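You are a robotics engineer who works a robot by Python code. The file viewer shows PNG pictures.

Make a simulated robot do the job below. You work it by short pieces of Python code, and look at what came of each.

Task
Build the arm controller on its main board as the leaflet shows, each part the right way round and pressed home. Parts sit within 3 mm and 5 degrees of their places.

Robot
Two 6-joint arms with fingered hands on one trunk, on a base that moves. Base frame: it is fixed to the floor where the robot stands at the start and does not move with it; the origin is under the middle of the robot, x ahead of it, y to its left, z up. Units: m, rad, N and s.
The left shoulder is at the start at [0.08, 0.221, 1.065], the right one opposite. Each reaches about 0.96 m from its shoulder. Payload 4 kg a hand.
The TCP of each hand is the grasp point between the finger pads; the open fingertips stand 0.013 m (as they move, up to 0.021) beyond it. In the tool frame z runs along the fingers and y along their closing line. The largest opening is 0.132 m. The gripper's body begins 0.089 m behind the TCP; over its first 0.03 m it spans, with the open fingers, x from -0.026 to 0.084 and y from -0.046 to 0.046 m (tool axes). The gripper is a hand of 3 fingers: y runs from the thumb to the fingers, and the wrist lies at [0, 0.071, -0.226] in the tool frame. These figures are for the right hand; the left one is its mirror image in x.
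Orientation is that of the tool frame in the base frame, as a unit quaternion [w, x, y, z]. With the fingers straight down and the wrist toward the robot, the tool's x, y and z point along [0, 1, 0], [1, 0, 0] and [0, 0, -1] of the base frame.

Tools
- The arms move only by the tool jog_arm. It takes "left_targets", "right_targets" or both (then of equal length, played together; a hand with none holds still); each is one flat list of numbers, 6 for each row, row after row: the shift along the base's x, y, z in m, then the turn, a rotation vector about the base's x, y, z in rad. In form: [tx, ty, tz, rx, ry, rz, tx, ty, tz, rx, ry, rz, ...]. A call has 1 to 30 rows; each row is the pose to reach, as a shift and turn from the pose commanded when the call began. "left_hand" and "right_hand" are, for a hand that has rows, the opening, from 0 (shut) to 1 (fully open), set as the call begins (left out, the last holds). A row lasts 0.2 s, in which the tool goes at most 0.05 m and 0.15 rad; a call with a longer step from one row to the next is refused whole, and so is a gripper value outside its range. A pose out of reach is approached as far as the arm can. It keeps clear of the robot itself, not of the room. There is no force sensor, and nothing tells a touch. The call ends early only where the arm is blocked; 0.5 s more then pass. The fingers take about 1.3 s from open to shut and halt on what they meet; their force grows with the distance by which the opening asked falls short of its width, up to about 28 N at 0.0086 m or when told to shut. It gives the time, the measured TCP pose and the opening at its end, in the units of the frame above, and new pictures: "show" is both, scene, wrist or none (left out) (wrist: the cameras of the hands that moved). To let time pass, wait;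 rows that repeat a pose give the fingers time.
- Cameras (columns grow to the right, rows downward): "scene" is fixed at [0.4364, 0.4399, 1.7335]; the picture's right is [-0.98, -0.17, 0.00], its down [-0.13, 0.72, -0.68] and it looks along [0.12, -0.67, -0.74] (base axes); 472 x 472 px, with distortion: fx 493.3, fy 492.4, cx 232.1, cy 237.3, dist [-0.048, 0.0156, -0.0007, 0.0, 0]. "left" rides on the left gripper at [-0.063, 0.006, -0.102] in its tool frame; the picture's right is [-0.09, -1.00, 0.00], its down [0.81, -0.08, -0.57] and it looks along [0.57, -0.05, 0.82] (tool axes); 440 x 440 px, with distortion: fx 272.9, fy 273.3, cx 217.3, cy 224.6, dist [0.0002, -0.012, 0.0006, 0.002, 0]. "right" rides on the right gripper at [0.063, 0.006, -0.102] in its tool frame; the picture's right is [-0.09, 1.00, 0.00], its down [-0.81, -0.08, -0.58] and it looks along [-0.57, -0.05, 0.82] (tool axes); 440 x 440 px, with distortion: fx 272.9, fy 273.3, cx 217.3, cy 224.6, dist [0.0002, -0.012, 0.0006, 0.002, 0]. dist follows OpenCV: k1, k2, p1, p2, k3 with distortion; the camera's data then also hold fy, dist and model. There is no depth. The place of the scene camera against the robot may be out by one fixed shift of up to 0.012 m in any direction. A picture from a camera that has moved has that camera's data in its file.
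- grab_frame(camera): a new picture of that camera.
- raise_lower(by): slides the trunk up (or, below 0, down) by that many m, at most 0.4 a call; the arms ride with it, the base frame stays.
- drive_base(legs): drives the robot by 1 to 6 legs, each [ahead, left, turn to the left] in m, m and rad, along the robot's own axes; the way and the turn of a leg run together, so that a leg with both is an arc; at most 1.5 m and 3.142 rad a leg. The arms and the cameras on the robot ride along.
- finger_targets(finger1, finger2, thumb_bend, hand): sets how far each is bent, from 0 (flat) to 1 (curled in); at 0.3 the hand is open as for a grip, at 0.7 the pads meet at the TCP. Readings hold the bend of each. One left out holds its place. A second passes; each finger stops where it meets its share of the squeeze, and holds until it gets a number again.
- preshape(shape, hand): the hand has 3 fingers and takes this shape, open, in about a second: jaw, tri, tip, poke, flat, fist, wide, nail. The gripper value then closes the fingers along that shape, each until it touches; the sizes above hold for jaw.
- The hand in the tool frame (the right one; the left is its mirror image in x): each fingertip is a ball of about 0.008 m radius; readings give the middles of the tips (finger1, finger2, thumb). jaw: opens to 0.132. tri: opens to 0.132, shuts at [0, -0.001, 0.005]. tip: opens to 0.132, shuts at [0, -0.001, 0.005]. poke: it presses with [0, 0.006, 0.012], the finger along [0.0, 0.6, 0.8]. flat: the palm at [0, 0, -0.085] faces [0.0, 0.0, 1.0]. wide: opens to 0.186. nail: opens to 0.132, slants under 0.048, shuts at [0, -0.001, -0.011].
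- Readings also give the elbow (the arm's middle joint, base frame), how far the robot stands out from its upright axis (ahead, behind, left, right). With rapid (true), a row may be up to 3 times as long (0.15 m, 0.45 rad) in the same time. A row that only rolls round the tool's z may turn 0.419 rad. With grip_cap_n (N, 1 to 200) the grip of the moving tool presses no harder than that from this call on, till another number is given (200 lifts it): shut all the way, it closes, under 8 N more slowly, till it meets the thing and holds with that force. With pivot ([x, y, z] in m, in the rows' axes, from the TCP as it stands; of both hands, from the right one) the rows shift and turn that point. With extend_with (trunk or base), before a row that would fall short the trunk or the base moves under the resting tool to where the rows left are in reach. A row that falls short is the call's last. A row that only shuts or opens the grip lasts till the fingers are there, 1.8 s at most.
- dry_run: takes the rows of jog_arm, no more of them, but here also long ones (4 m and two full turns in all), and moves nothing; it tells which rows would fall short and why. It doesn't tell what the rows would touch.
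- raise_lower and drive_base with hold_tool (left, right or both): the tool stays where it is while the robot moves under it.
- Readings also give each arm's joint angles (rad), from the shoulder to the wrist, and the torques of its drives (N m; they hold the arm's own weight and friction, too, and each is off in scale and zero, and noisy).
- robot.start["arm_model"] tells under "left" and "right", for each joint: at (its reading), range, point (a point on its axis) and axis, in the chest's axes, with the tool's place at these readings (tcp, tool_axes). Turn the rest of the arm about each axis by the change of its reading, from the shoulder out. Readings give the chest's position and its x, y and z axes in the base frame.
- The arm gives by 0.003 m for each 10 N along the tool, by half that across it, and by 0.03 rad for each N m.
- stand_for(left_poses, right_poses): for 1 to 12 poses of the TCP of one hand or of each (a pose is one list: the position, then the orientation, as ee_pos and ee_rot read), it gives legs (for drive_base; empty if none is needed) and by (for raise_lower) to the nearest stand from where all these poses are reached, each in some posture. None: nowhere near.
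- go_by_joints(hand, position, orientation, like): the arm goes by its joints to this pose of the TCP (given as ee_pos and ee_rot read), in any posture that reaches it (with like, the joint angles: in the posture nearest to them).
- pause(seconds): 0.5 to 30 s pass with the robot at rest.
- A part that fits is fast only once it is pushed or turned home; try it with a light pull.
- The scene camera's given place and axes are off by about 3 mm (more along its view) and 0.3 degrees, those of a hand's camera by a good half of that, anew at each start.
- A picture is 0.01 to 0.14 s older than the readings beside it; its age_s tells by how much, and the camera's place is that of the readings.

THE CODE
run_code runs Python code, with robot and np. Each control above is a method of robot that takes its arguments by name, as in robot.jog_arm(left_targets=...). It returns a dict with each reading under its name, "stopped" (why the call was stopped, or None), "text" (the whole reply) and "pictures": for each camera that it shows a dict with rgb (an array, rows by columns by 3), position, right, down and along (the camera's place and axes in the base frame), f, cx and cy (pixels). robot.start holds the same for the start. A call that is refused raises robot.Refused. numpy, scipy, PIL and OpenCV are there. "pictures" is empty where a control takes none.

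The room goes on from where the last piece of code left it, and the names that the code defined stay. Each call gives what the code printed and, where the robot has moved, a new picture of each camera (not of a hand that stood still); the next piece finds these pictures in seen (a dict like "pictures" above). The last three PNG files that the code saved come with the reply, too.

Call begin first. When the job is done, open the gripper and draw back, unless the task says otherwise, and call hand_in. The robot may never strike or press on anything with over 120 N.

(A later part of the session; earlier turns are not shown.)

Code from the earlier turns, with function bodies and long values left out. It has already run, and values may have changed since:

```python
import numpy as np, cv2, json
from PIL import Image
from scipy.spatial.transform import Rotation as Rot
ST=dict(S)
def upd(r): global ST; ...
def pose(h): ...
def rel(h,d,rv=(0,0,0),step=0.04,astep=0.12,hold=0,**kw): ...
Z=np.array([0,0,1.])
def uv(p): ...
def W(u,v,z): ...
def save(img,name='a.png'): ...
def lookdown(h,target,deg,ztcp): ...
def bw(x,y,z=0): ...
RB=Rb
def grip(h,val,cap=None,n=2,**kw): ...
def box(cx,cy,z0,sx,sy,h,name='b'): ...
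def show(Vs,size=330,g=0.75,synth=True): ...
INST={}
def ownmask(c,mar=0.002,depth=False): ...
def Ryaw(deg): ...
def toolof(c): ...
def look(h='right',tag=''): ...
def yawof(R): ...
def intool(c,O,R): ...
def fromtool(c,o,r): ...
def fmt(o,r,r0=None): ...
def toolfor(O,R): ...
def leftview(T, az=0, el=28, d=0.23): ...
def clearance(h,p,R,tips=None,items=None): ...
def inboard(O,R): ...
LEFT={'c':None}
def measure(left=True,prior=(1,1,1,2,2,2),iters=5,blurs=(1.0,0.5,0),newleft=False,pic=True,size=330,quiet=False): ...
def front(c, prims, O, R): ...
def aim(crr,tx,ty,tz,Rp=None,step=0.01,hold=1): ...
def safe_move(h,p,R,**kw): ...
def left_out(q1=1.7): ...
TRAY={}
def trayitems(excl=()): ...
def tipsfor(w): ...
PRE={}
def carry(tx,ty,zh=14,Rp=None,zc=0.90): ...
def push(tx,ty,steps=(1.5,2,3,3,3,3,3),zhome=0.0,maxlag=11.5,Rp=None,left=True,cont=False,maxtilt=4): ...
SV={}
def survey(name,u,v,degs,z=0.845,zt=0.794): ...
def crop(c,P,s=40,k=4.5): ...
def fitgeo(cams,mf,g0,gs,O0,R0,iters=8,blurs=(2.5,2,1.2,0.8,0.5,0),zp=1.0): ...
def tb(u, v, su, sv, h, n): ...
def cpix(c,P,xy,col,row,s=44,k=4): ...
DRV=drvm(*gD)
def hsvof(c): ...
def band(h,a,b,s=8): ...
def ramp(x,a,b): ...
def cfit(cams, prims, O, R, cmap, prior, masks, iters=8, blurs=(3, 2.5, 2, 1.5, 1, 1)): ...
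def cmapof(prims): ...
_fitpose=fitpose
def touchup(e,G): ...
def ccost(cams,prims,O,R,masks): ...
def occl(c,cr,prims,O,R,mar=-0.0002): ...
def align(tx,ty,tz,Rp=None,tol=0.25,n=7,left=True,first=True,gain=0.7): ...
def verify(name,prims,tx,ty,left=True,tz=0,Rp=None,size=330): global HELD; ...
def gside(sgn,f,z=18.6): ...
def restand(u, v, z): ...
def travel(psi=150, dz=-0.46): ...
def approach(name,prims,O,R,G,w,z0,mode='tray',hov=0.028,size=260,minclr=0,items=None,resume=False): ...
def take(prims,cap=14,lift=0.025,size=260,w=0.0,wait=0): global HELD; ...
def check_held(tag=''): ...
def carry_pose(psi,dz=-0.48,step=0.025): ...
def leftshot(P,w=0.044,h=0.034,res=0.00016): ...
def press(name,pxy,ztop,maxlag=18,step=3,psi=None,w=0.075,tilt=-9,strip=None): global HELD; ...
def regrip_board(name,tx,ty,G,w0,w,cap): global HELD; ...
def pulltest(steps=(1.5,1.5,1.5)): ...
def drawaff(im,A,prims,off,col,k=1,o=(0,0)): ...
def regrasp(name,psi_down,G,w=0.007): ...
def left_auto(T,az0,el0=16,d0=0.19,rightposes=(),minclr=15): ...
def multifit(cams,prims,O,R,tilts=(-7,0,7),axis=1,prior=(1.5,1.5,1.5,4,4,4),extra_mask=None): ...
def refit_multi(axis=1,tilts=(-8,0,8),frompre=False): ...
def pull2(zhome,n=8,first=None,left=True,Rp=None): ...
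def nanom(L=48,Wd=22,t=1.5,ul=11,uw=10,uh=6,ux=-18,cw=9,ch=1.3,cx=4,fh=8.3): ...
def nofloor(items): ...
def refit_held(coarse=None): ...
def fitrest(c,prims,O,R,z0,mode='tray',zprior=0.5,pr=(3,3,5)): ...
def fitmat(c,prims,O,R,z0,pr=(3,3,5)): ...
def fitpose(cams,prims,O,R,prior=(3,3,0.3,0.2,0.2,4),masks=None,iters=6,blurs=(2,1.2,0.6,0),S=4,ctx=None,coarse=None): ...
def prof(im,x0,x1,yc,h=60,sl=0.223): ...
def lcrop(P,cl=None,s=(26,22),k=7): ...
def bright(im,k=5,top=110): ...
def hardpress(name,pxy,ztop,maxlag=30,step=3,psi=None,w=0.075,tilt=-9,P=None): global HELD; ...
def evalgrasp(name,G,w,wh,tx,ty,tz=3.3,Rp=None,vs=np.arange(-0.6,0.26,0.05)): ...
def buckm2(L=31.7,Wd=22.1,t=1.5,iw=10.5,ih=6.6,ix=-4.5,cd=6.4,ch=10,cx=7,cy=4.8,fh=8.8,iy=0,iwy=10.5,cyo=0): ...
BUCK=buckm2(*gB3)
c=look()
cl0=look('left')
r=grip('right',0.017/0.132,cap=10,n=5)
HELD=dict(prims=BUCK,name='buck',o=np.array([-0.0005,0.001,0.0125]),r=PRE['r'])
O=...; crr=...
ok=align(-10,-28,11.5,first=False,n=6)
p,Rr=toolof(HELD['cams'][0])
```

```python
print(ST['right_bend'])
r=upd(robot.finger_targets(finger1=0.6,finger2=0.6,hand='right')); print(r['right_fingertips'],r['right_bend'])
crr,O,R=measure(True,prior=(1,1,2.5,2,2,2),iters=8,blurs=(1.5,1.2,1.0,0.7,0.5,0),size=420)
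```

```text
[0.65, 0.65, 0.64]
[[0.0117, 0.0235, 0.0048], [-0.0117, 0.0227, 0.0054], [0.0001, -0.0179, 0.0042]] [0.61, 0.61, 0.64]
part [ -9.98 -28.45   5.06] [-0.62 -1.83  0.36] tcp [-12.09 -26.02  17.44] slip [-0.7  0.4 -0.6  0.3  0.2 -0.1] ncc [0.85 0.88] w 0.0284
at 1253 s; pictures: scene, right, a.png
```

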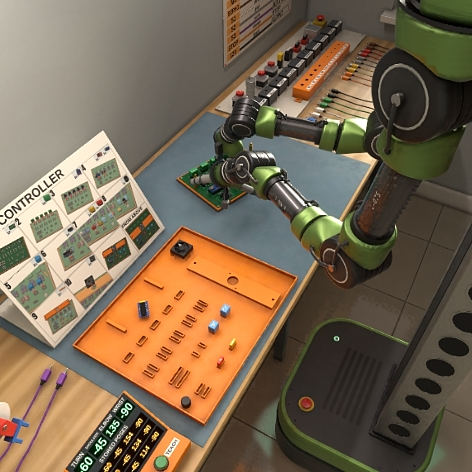

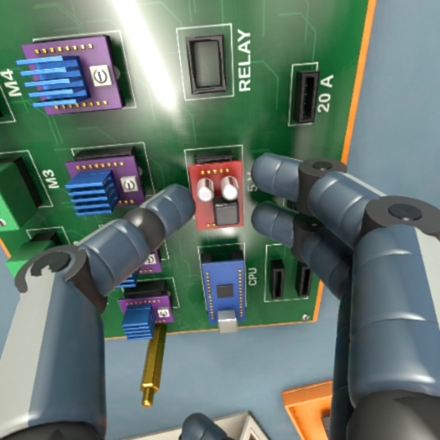

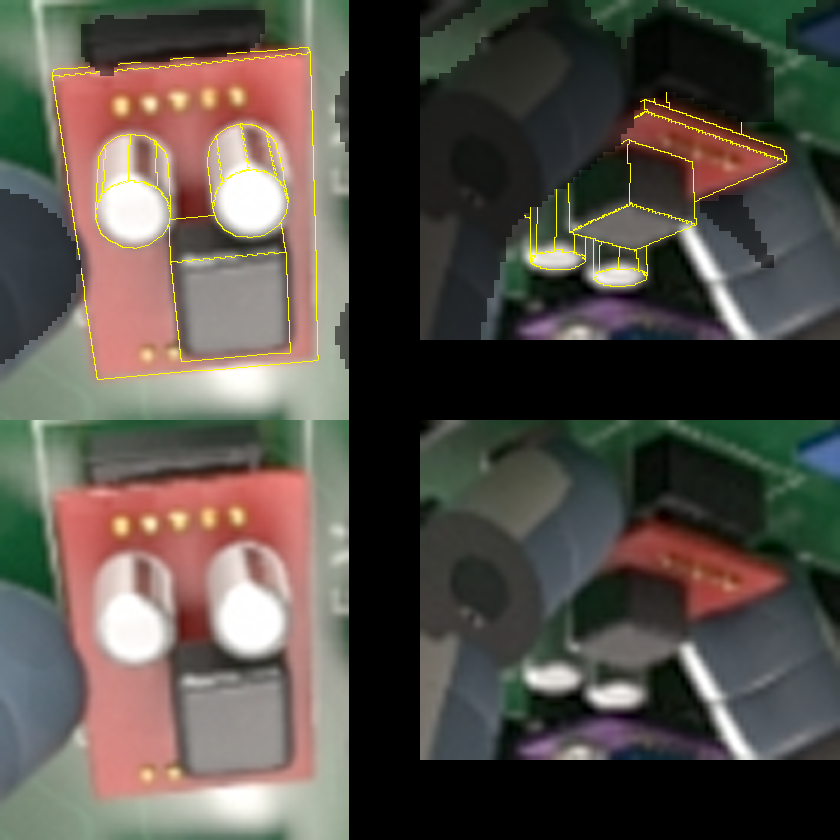

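```python
rel('right',RB@np.array([0,0.0018,0]),step=0.002,hold=3)
rel('right',[0,0,0.008],step=0.003,hold=1); rel('right',[0,0,0.025],step=0.008,hold=1)
b,a=verify('buck',BUCK,-10,-28,tz=3.6,size=420)
```

```text
buck seat [ -9.98 -28.27   3.68] [ 0.57 -0.02 -0.3 ] ncc [0.89 0.82]
at 1256 s; pictures: scene, right, a.png
```

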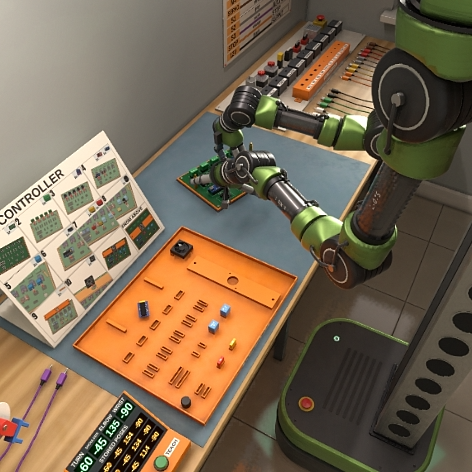

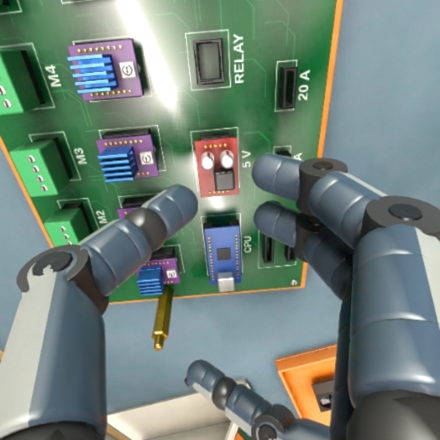

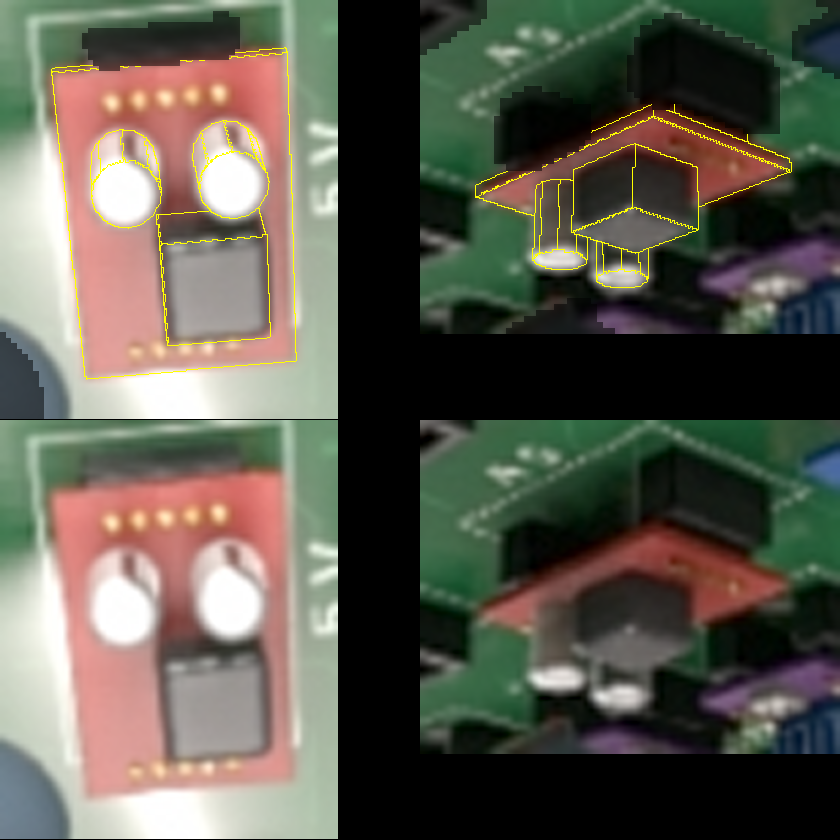

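```python
press('buck',np.array([-13.5,-30.5]),20.5,maxlag=15)
b,a=verify('buck',BUCK,-10,-28,tz=3.3,size=420)
b,a=verify('D3',DRV,0,18,tz=3.3)
```

```text
press clr (8.2, 'fix:sbucka', 13) 6.1
Traceback (most recent call last):
  File "code208", line 2, in <module>
    press('buck',np.array([-13.5,-30.5]),20.5,maxlag=15)
    ~~~~~^^^^^^^^^^^^^^^^^^^^^^^^^^^^^^^^^^^^^^^^^^^^^^^
  File "code111", line 12, in press
    cl=clearance('right',pt-Z*0.004,Rt,items=boarditems([name])); print('press clr',cl,handgap(*pose('left'),pt,Rt)); assert cl[0]>1.0 and handgap(*pose('left'),pt,Rt)>10
                                                                                                                             ^^^^^^^^^^^^^^^^^^^^^^^^^^^^^^^^^^^^^^^^^^^^^
AssertionError
at 1257 s; pictures: scene, right
```

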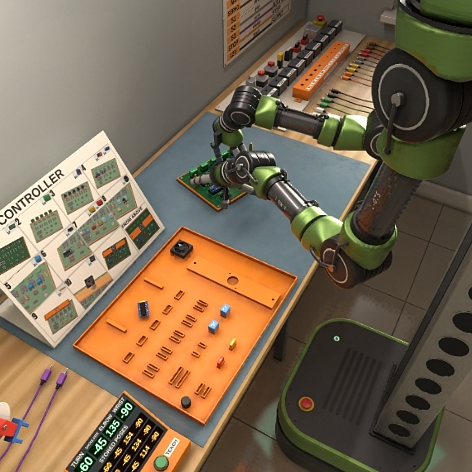

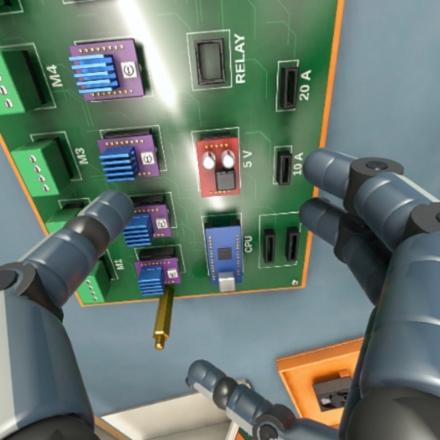

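```python
pl,Rl=leftview(bw(-0.01,-0.028,0.012),42,22,0.228); print(clearance('left',pl,Rl)); safe_move('left',pl,Rl,step=0.015,hold=1); LEFT['c']=None
press('buck',np.array([-13.5,-30.5]),20.5,maxlag=15)
b,a=verify('D3',DRV,0,18,tz=3.3)
b,a=verify('buck',BUCK,-10,-28,tz=3.3,size=420)
```

```text
(46.2, 'fix:mat', 3)
press clr (8.2, 'fix:sbucka', 13) 19.4
  press lag/dz/torque 0.7/0.3/7.8 3.1/-0.3/6.7 5.7/-0.8/4.9 8.3/-1.1/3.2 10.8/-1.6/3.0 13.8/-1.6/1.6
D3 seat [-0.32 17.97  3.47] [ 0.69  1.18 -0.19] ncc [0.81 0.79]
buck seat [ -9.73 -28.18   3.83] [-0.11 -0.04 -0.56] ncc [0.8  0.79]
at 1269 s; pictures: scene, right, left, a.png
```

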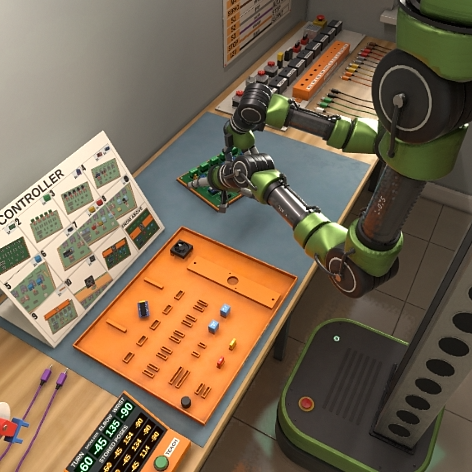

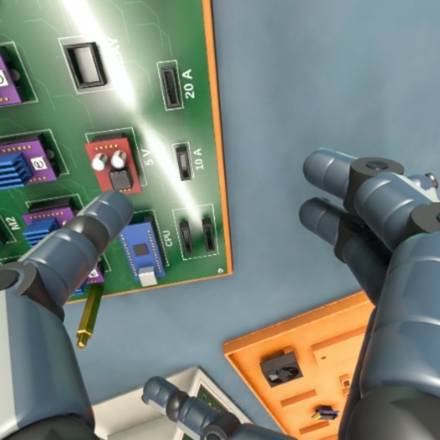

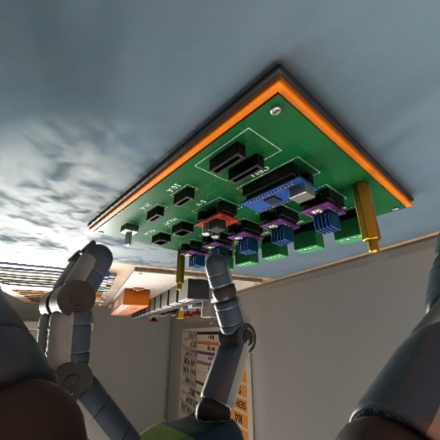

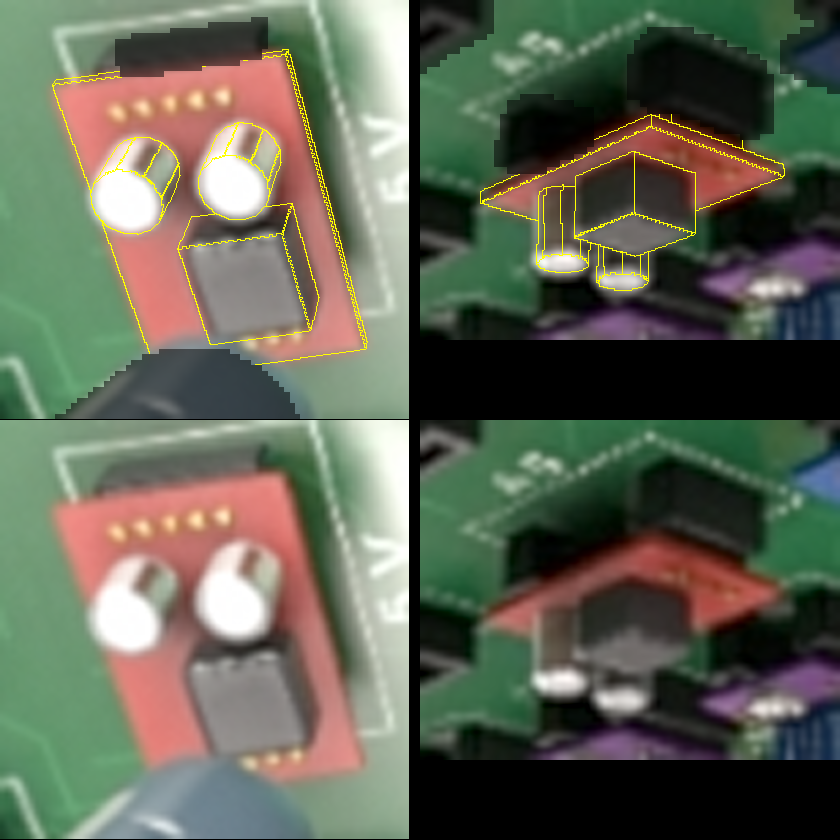

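```python
p,Rr=pose('right'); safe_move('right',np.r_[p[:2],0.90],Rr); left_out(); travel(165)
restand(0.215,-0.12,1.5)
grip('right',0.06/0.132,n=1)
p,Rr=lookdown('right',W(0.578,0.024,0.80),170,0.90); safe_move('right',p,Rr)
SV['R']=[]; survey('R',0.578,0.024,(130,160,190,215),z=0.845,zt=0.80)
save(np.hstack([crop(c,W(0.578,0.024,0.80),s=80,k=2.1) for c in SV['R']]))
```

```text
base (array([ 0.2155, -0.1219]), -0.325)
at 1293 s; pictures: scene, right, left, a.png
```

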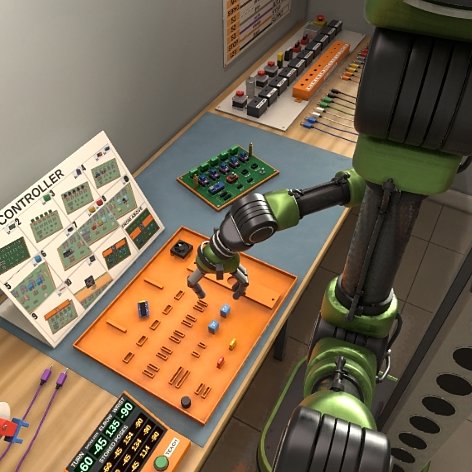

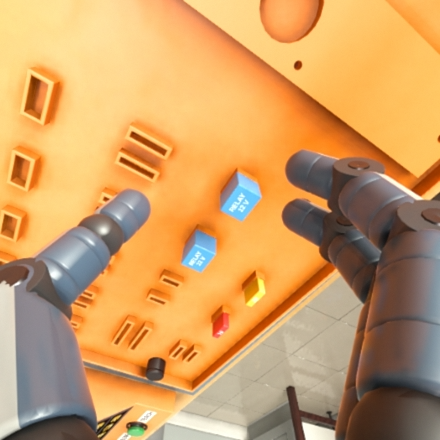

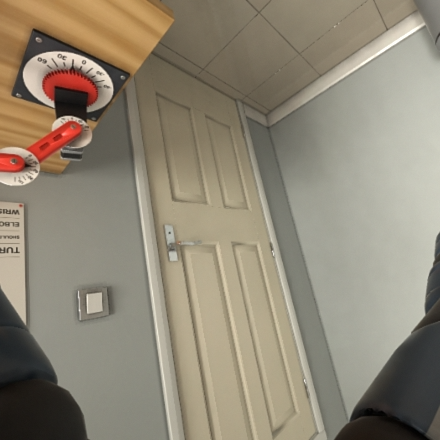

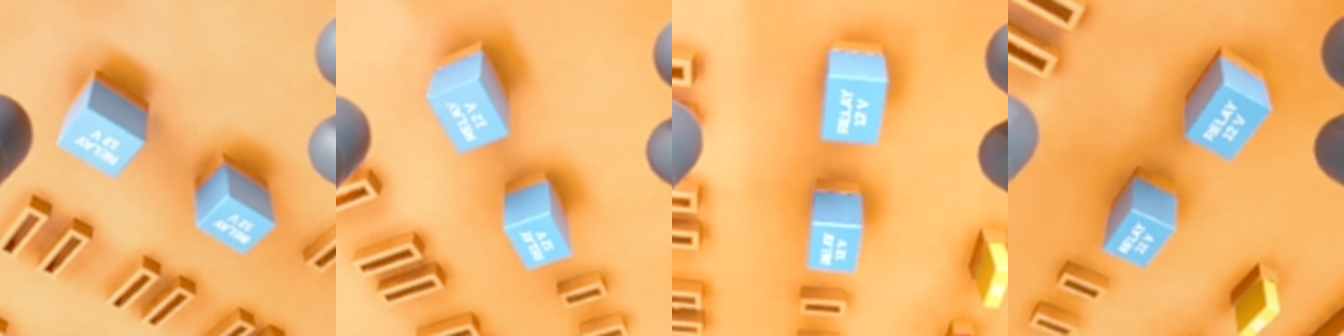

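```python
def relm(L=20,Wd=16,H=16,holder=True,fh=6):
    return [box(0,0,7.5,L,Wd,H,'bluebody')]+([box(0,0,0,18.4,13.7,7.5,'hold')] if holder else [box(0,0,7.5-fh,13.6,8.9,fh,'foot')])
cs=SV['R']
O1,R1,xc,_=cfit(cs,relm(),W(0.5765,0.0,0.7838),Ryaw(-2),{'blue':['bluebody']},(4,4,1,.2,.2,4),[ownmask(c,0.0012) for c in cs],iters=8); print(uv(O1),yawof(R1))
gR,O,R,Vs=fitgeo(cs,relm,(20,16,16),(2,2,2),O1,R1,iters=10,blurs=(1.5,1.2,1.0,0.8,0.5,0),zp=1.5)
save(show(Vs,330))
```

```text
[0.576  0.0014 0.7811] 2.118621703400021
[0.5768 0.0005 0.781 ] -2.2 [19.77 15.91 17.12] shifts 1.8
at 1293 s; pictures: a.png
```

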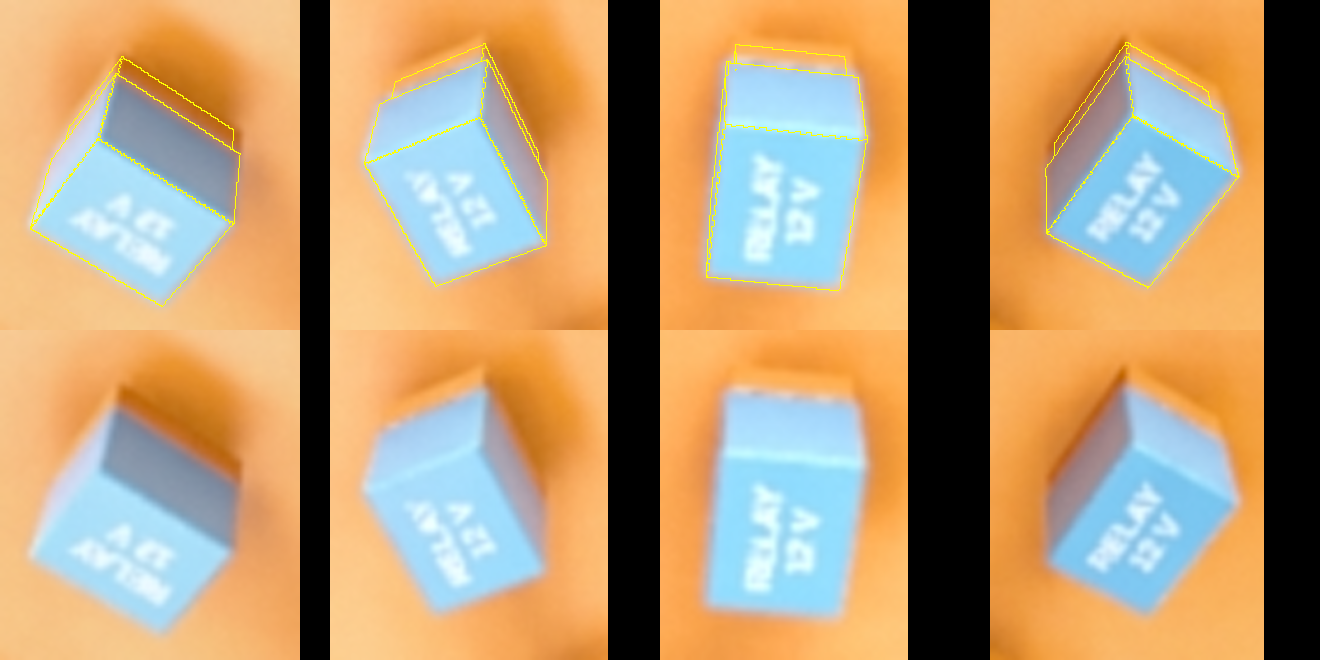

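```python
gR=(19.8,15.9,16.6); RELH=relm(*gR); REL=relm(*gR,holder=False); ZR=0.7817
TRAY['R2']=(RELH,np.r_[O[:2],ZR],R)
O1,R1,xc,_=cfit(cs,RELH,W(0.578,0.048,ZR),R,{'blue':['bluebody']},(4,4,0.1,.2,.2,0.5),[ownmask(c,0.0012) for c in cs],iters=8); print(uv(O1),yawof(R1)); TRAY['R1']=(RELH,O1,R1)
GR=((0,0,17.5),-90,0)
evalgrasp('R2',GR,0.024,0.016,80,-28,tz=0); evalgrasp('R1',GR,0.024,0.016,40,-28,tz=0)
```

```text
[0.5782 0.0513 0.7817] -1.7535732736017067
((0, 0, 17.5), -90, 0) tray psi 178 (17.3, 'tray:hD', 13) [array([ 0.81 ,  0.215, -0.05 ,  1.5  ])]
    board psi 161 (3.3, 'fix:sh', 5) (1.3, 'fix:sh', 5) [array([ 0.782,  0.215, -0.45 ,  1.5  ])]
((0, 0, 17.5), -90, 0) tray psi 178 (8.2, 'F2:F2', 6) [array([0.816, 0.215, 0.   , 1.5  ])]
    board psi 161 (5.5, 'D4:pcb', 13) (1.8, 'D4:pcb', 13) [array([ 0.749,  0.215, -0.4  ,  1.5  ])]
at 1293 s; pictures: none, as the robot has not moved
```

```python
prims,O,R=TRAY['R2']
e=approach('R2',prims,O,R,GR,0.024,ZR,'edge',items=nofloor(trayitems(['R2'])),size=330)
assert np.abs(e).max()<1.3
z0=pose('right')[0][2]
take(REL,cap=14,lift=0.018,w=0.009,wait=2,size=330); print((pose('right')[0][2]-z0)*1000)
```

```text
hover shift [-1.  -0.1  0.1] 0.1 fine [-1.   0.2  0.1  0.   0.   0.1]
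clr (18.3, 'tray:hD', 13)
grasp err (tool) [-0.8  -0.23  3.12] at [ 0.5766 -0.0003  0.7819] -2.1 fine [ 0.8 -0.2  0.2  0.   0.  -0.3]
grasp err (tool) [-0.21  0.54  0.35] at [0.5767 0.0007 0.7821] -2.1 fine [ 0.4  0.9  0.4  0.   0.  -0. ]
w 0.0152 0.009 tips [[0.0119, 0.0117, 0.0046], [-0.0122, 0.0085, 0.0029], [0.0, -0.0109, 0.0033]] before o [-0.2   0.62 22.35] after o [ 1.1   1.83 22.42] rot [  4.73   2.24 -10.07]
after wait [-0.3 -1.  -1.3  0.2  0.1  7.4] 0.0074 [[0.0125, 0.0134, 0.005], [-0.0112, 0.0106, 0.0054], [-0.0002, -0.0122, 0.0042]]
18.199999999999996
at 1304 s; pictures: scene, right, a.png
```

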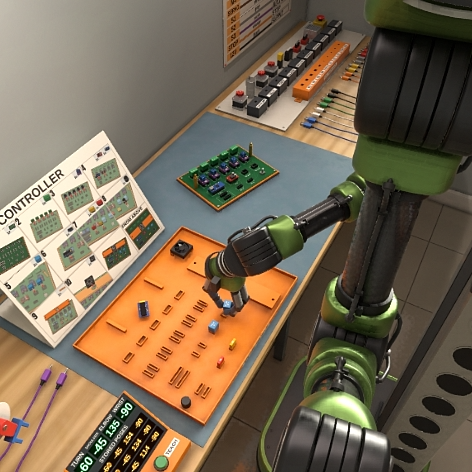

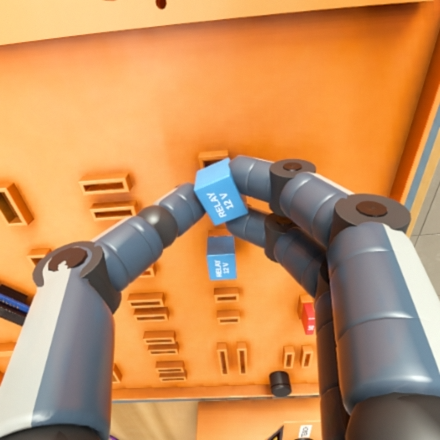

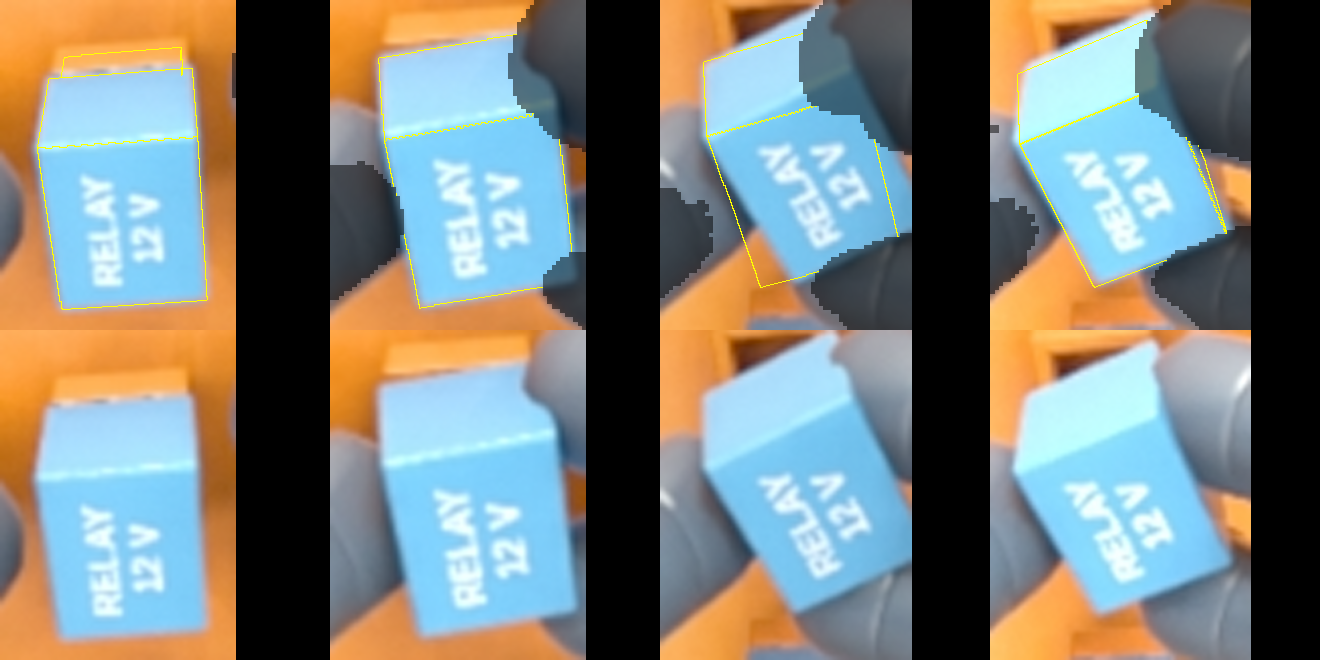

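```python
Vall=[]
for k in range(3):
    r=upd(robot.pause(seconds=1.5))
    c=look(); O,R=fromtool(c,HELD['o'],HELD['r'])
    for j in range(2): O,R,x,sd,Vs=_fitpose([c],REL,O,R,(2,2,1,5,5,6),[ownmask(c,0.0003)&occl(c,c,REL,O,R)],8,(1.5,1.0,0.8,0.5,0),4)
    HELD['o'],HELD['r']=intool(c,O,R); print(fmt(HELD['o'],HELD['r'],PRE['r']),r['right_grip_width'],r['right_fingertips']); Vall+=Vs
save(show(Vall,330))
```

```text
o [ 3.74  3.35 22.15] rot [  3.44   3.14 -19.72] 0.0081 [[0.0125, 0.0134, 0.005], [-0.0117, 0.0119, 0.0049], [-0.0002, -0.0122, 0.0042]]
o [ 3.88  3.16 21.64] rot [  4.26   2.95 -19.59] 0.0081 [[0.0125, 0.0134, 0.005], [-0.0117, 0.0119, 0.0049], [-0.0002, -0.0122, 0.0042]]
o [ 3.64  2.75 21.98] rot [  5.23   2.96 -19.4 ] 0.0081 [[0.0125, 0.0134, 0.005], [-0.0117, 0.0119, 0.0049], [-0.0002, -0.0122, 0.0042]]
at 1308 s; pictures: scene, a.png
```

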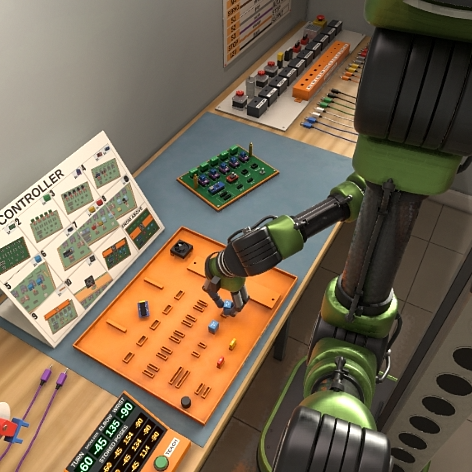

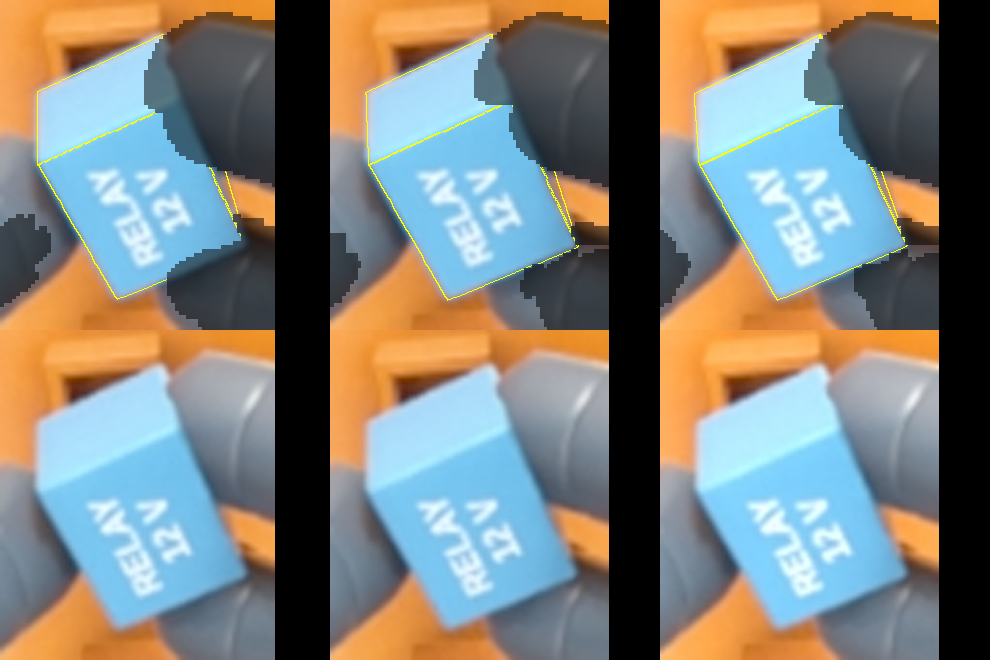

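```python
rel('right',[0,0,0.08],step=0.012); carry_pose(150,dz=-0.52)
restand(0.215,-0.30,1.42); x,Vs=refit_held(); print(np.round(x,1))
pz,Rz=toolfor(bw(0.08,-0.028,0.0),RB); print(yawof(Rz)%360,clearance('right',pz,Rz),clearance('right',pz,Rz,tips=tipsfor(0.02)))
carry(80,-28,zh=16)
left_auto(bw(0.08,-0.028,0.012),62,20,0.21,rightposes=[(pz,Rz)])
for k in range(2): crr,O,R=measure(True,prior=(2,2,2.5,3,3,3),iters=8,blurs=(1.5,1.2,1.0,0.7,0.5,0),newleft=(k==0),size=420)
```

```text
base (array([ 0.2175, -0.2967]), -0.318)
[-0.1  0.3 -0.2  0.6  0.9  0.7]
141.77458114757636 (1.0, 'fix:pp1', 11) (-0.9, 'D5:pcb', 13)
right clr at home (1.0, 'fix:pp1', 11) margin 0.53
left view 62 20 0.21
left clr (32.1, 'nano:pcb', 13) [np.float64(59.9), np.float64(68.0)]
part [ 80.66 -28.1   17.32] [-0.32  2.4   0.3 ] tcp [ 79.68 -22.43  38.17] slip [-0.4  0.1  1.2  2.  -1.   0.2] ncc [0.87 0.84] w 0.0081
part [ 80.38 -28.47  16.94] [-1.5   2.77  0.5 ] tcp [ 79.68 -22.43  38.16] slip [-0.1  0.4 -0.4  1.   0.7  0.2] ncc [0.87 0.84] w 0.0081
at 1329 s; pictures: scene, right, left, a.png
```

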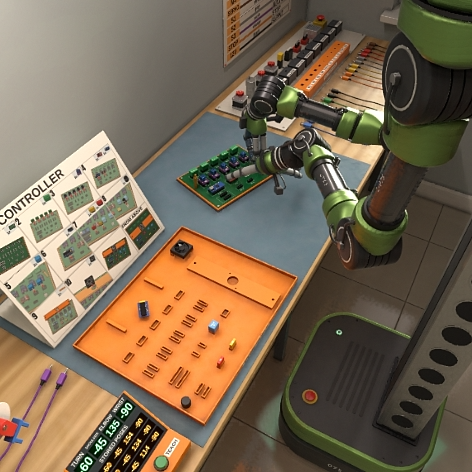

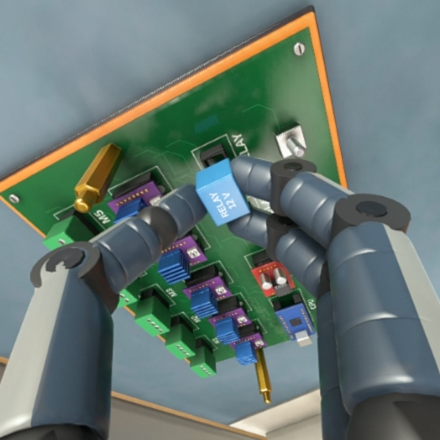

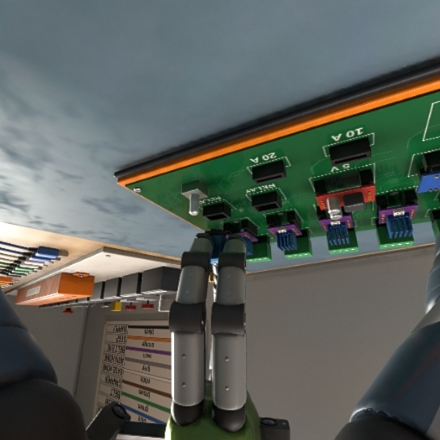

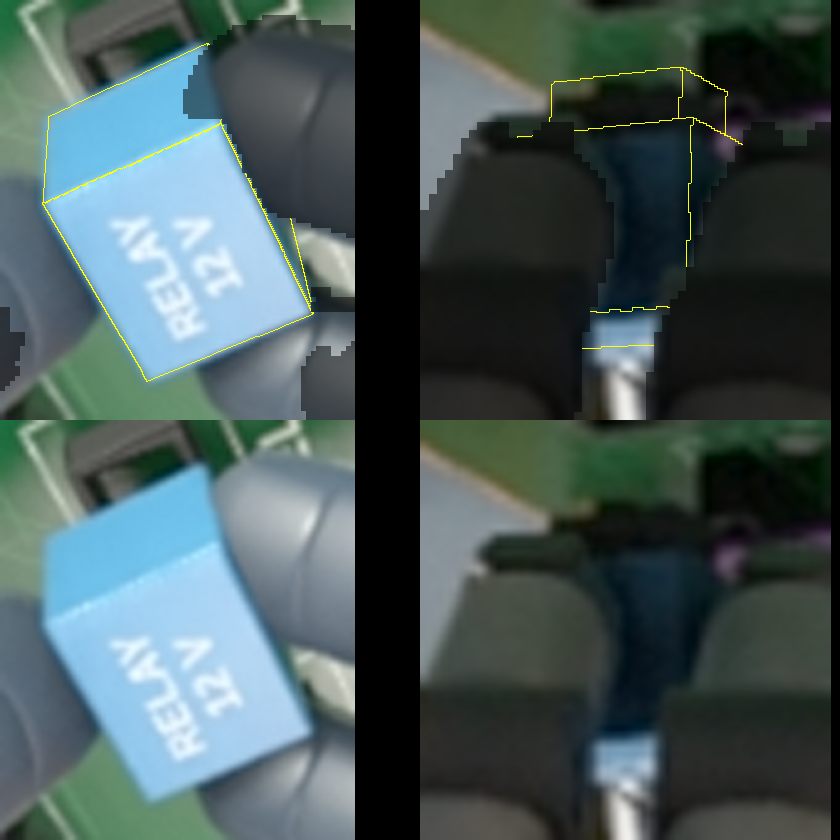

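```python
gR=(19.8,15.9,16.6); REL=relm(*gR,holder=False,fh=5.5); HELD['prims']=REL
left_auto(bw(0.08,-0.028,0.012),35,24,0.21,rightposes=[(pz,Rz)])
for k in range(3): crr,O,R=measure(True,prior=(2,2,2.5,3,3,3),iters=8,blurs=(2,1.5,1.2,1.0,0.7,0.5,0),newleft=(k==0),size=420)
```

```text
left view 35 24 0.21
left clr (21.5, 'D2:fin1', 13) [np.float64(54.5), np.float64(62.9)]
part [ 80.42 -28.27  17.41] [-0.67  3.17  0.62] tcp [ 79.61 -22.45  38.21] slip [ 0.1 -0.2  0.4 -0.2 -0.9  0.1] ncc [0.87 0.92] w 0.0081
part [ 80.5  -28.33  17.62] [-0.78  3.29  0.69] tcp [ 79.61 -22.46  38.22] slip [-0.1 -0.   0.2  0.2  0.   0.1] ncc [0.87 0.92] w 0.0081
part [ 80.52 -27.92  17.46] [0.24 2.87 0.4 ] tcp [ 79.61 -22.46  38.22] slip [ 0.3 -0.3 -0.2 -0.9 -0.5 -0.3] ncc [0.87 0.92] w 0.0081
at 1333 s; pictures: scene, left, a.png
```

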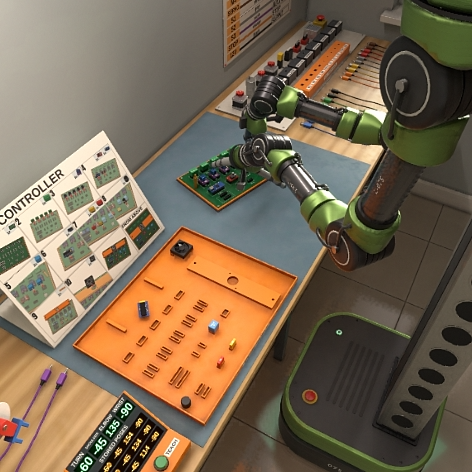

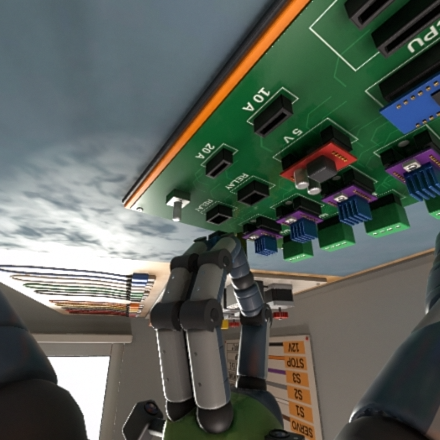

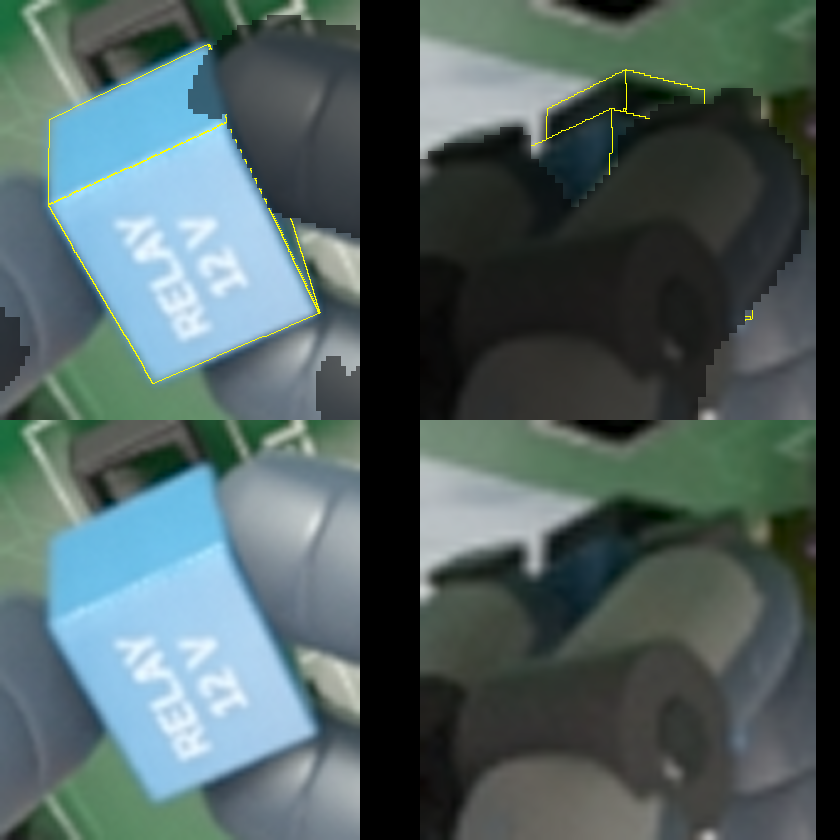

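```python
ok=align(80,-28,7.3,first=False,n=7); print(ok)
if ok: print(push(80,-28,steps=(1.5,1.5,1.5,1.5,1.5),zhome=0,maxlag=3.0))
```

```text
part [ 80.52 -28.24  17.84] [-0.38  3.65  0.74] tcp [ 79.61 -22.45  38.21] slip [-0.3  0.2  0.4  1.   0.   0.4] ncc [0.87 0.92] w 0.0081
part [ 80.28 -27.84   6.72] [-0.57 -1.77  0.09] tcp [ 77.83 -22.09  27.39] slip [-0.3 -0.1 -0.3 -0.9  1.7 -0.1] ncc [0.89 0.92] w 0.0081
part [ 79.21 -28.1    6.75] [-0.31 -0.35 -0.2 ] tcp [ 77.5  -22.47  27.96] slip [ 0.   0.2 -0.4  0.1  0.3  0.2] ncc [0.89 0.92] w 0.0081
part [ 79.19 -28.16   6.5 ] [-0.36 -0.14 -0.23] tcp [ 77.66 -22.55  27.96] slip [ 0.1  0.1 -0.2  0.2 -0.1 -0. ] ncc [0.89 0.92] w 0.0081
part [ 80.03 -27.62   7.46] [ 0.37 -0.65 -0.32] tcp [ 78.42 -22.31  29.05] slip [ 0.2 -0.2 -0.1 -0.9 -0.2 -0.1] ncc [0.87 0.92] w 0.0081
part [ 80.2  -28.14   7.77] [ 0.47 -0.63 -0.32] tcp [ 78.52 -22.83  29.17] slip [-0.1 -0.1  0.2 -0.  -0.1  0. ] ncc [0.87 0.92] w 0.0081
True
  push part [ 79.58 -27.97   6.83] [ 0.5 -0.5 -0.3] tcp z 28.2 lag 0.5 w 0.0081 tq 8.04 5.86
  push part [ 79.59 -27.88   6.08] [ 0.5 -0.7 -0.2] tcp z 26.8 lag 0.7 w 0.0081 tq 7.92 5.52
  push part [ 79.57 -28.01   5.48] [0.3 1.7 0.1] tcp z 25.9 lag 1.2 w 0.0081 tq 8.18 5.5
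  push part [ 79.55 -27.58   4.73] [1.6 2.9 0.1] tcp z 24.4 lag 1.2 w 0.0081 tq 8.19 4.8
  push part [ 80.02 -27.59   3.93] [ 2.2  1.9 -0.1] tcp z 23.1 lag 1.4 w 0.0082 tq 7.41 5.43
False
at 1343 s; pictures: scene, right, a.png
```

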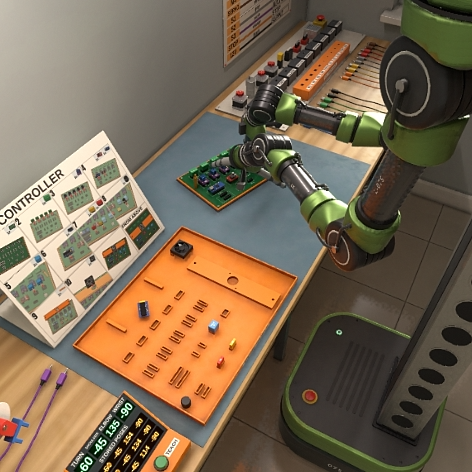

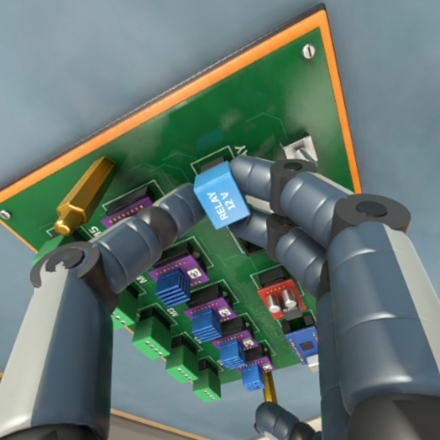

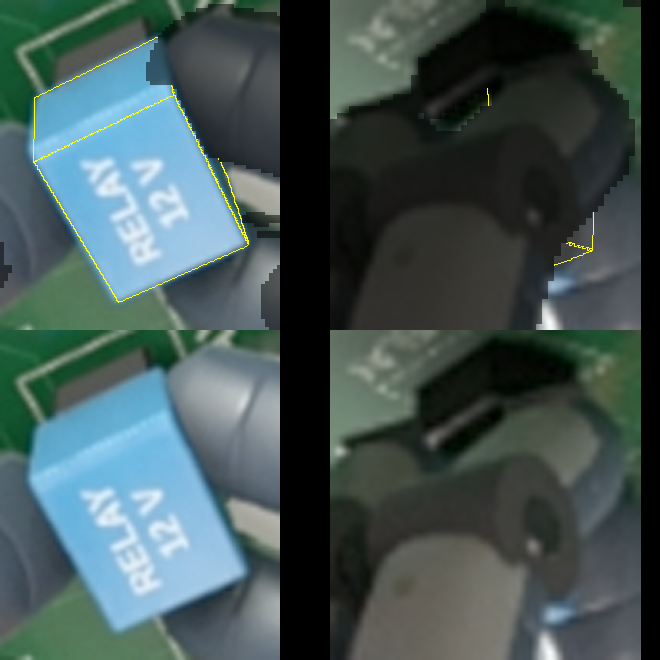

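```python
cams=HELD['cams']; O,R=fromtool(cams[0],HELD['o'],HELD['r'])
for t in (-10,-5,0,5,10):
    piv=O+R@np.array([0,0,0.016]); dR=Rot.from_rotvec(R[:,1]*np.radians(t)).as_matrix(); R1=dR@R; O1=piv+dR@(O-piv)
    ms=[occl(c,cams[0],REL,O,R)|front(c,REL,O,R) for c in cams]
    for j in range(2): O1,R1,x,sd,Vs=_fitpose(cams,REL,O1,R1,(2,2,1.5,5,5,4),ms,7,(1.2,0.8,0.5,0),4)
    e=np.minimum(np.abs(Vs[0].img-Vs[0].m0).mean(2),30)[Vs[0].use].mean()
    print(t,[np.round(z,2) for z in inboard(O1,R1)],round(e,2),np.round(intool(cams[0],O1,R1)[0]*1000,1))
    if t==-10 or e<best[0]: best=(e,O1,R1,Vs)
save(show(best[3],420))
```

```text
-10 [array([ 80.13, -27.52,   3.9 ]), array([ 2.25,  1.49, -0.45])] 8.55 [ 2.8  2.8 19.3]
-5 [array([ 80.02, -27.61,   3.75]), array([ 1.98,  1.66, -0.2 ])] 8.52 [ 2.7  2.9 19.5]
0 [array([ 80.01, -27.59,   3.66]), array([ 1.92,  1.46, -0.2 ])] 8.51 [ 2.7  2.9 19.5]
5 [array([ 80.23, -27.78,   4.17]), array([ 1.79,  1.81, -0.23])] 8.6 [ 3.  3. 19.]
10 [array([ 80.02, -27.86,   4.46]), array([ 1.68,  3.15, -0.21])] 8.79 [ 2.8  3.2 18.8]
at 1343 s; pictures: a.png
```

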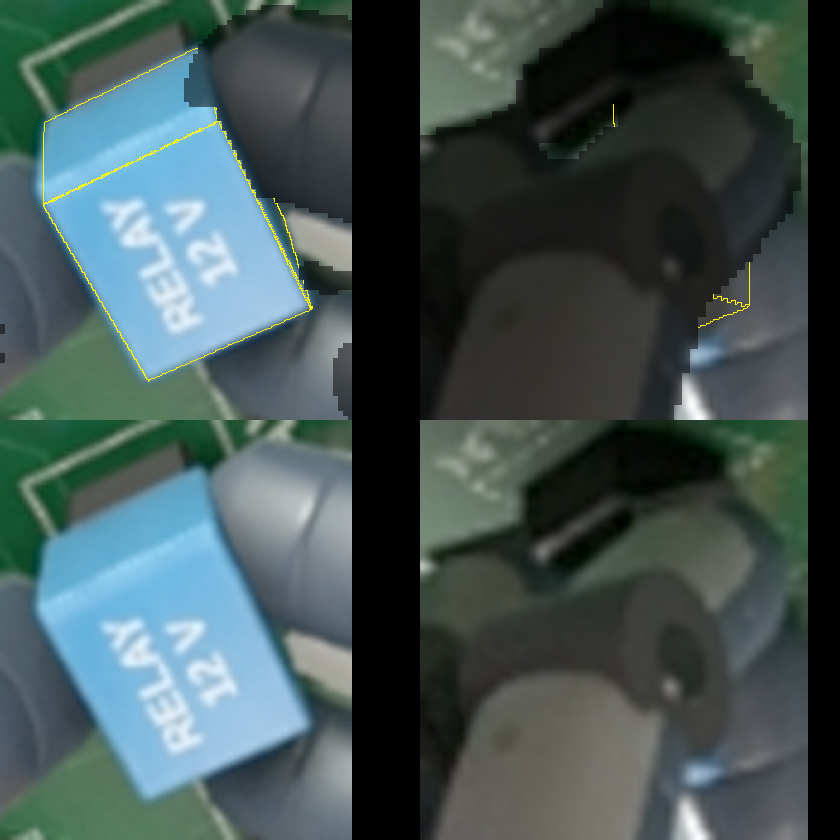

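```python
rel('right',[0,0,0.0075],step=0.002,hold=2)
def relm2(L=19.8,Wd=15.9,H=16.6,l1=12,y1=2.6,l2=8,y2=-2.4,tw=3.0,holder=True):
    return relm(L,Wd,H,holder,5.5)+[box(0,y1,7.5+H,l1,tw,0.05,'txt'),box(0,y2,7.5+H,l2,tw,0.05,'txt')]
gR2,O_,R_,Vs=fitgeo(SV['R'],relm2,(19.8,15.9,16.8,12,2.6,8,-2.4,3.0),(1,1,1,2,1,2,1,0.7),W(0.5768,0.0005,0.7815),Ryaw(-2.2),iters=9,blurs=(1.2,1.0,0.8,0.5,0),zp=1.0)
REL=relm2(*gR2,holder=False); RELH=relm2(*gR2); HELD['prims']=REL
Image.fromarray(show(Vs,300)).save('b.png')
def multimeasure(tilts=(-8,0,8),axis=1,pz=0.016,size=420):
    crr,O,R=measure(True,iters=1,blurs=(0.7,),quiet=True,pic=False); cams=HELD['cams']; prims=HELD['prims']; best=None
    for t in tilts:
        piv=O+R@np.array([0,0,pz]); dR=Rot.from_rotvec(R[:,axis]*np.radians(t)).as_matrix(); R1=dR@R; O1=piv+dR@(O-piv)
        for j in range(2):
            ms=[occl(c,cams[0],prims,O1,R1)|front(c,prims,O1,R1) for c in cams]
            O1,R1,x,sd,Vs=_fitpose(cams,prims,O1,R1,(2,2,1.5,5,5,4),ms,7,(1.2,0.8,0.5,0),4)
        e=np.minimum(np.abs(Vs[0].img-Vs[0].m0).mean(2),30)[Vs[0].use].mean()
        print(t,[np.round(z,2) for z in inboard(O1,R1)],round(e,2),np.round(intool(cams[0],O1,R1)[0]*1000,1))
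        if best is None or e<best[0]: best=(e,O1,R1,Vs)
    HELD['o'],HELD['r']=intool(cams[0],best[1],best[2]); save(show(best[3],size)); return cams[0],best[1],best[2]
crr,O,R=multimeasure((0,5,10))
```

```text
[ 0.5767 -0.0002  0.782 ] -2.1 [19.44 15.78 17.57 13.54  2.19  8.16 -2.22  3.08] shifts 1.2
0 [array([ 80.26, -28.14,   9.4 ]), array([2.13, 3.68, 0.45])] 7.46 [ 2.6  3.2 19.5]
5 [array([ 80.25, -28.3 ,   9.57]), array([1.87, 4.  , 0.45])] 7.47 [ 2.6  3.3 19.4]
10 [array([ 80.34, -28.27,   9.68]), array([2.  , 4.  , 0.49])] 7.6 [ 2.7  3.3 19.2]
at 1344 s; pictures: scene, right, b.png, a.png
```

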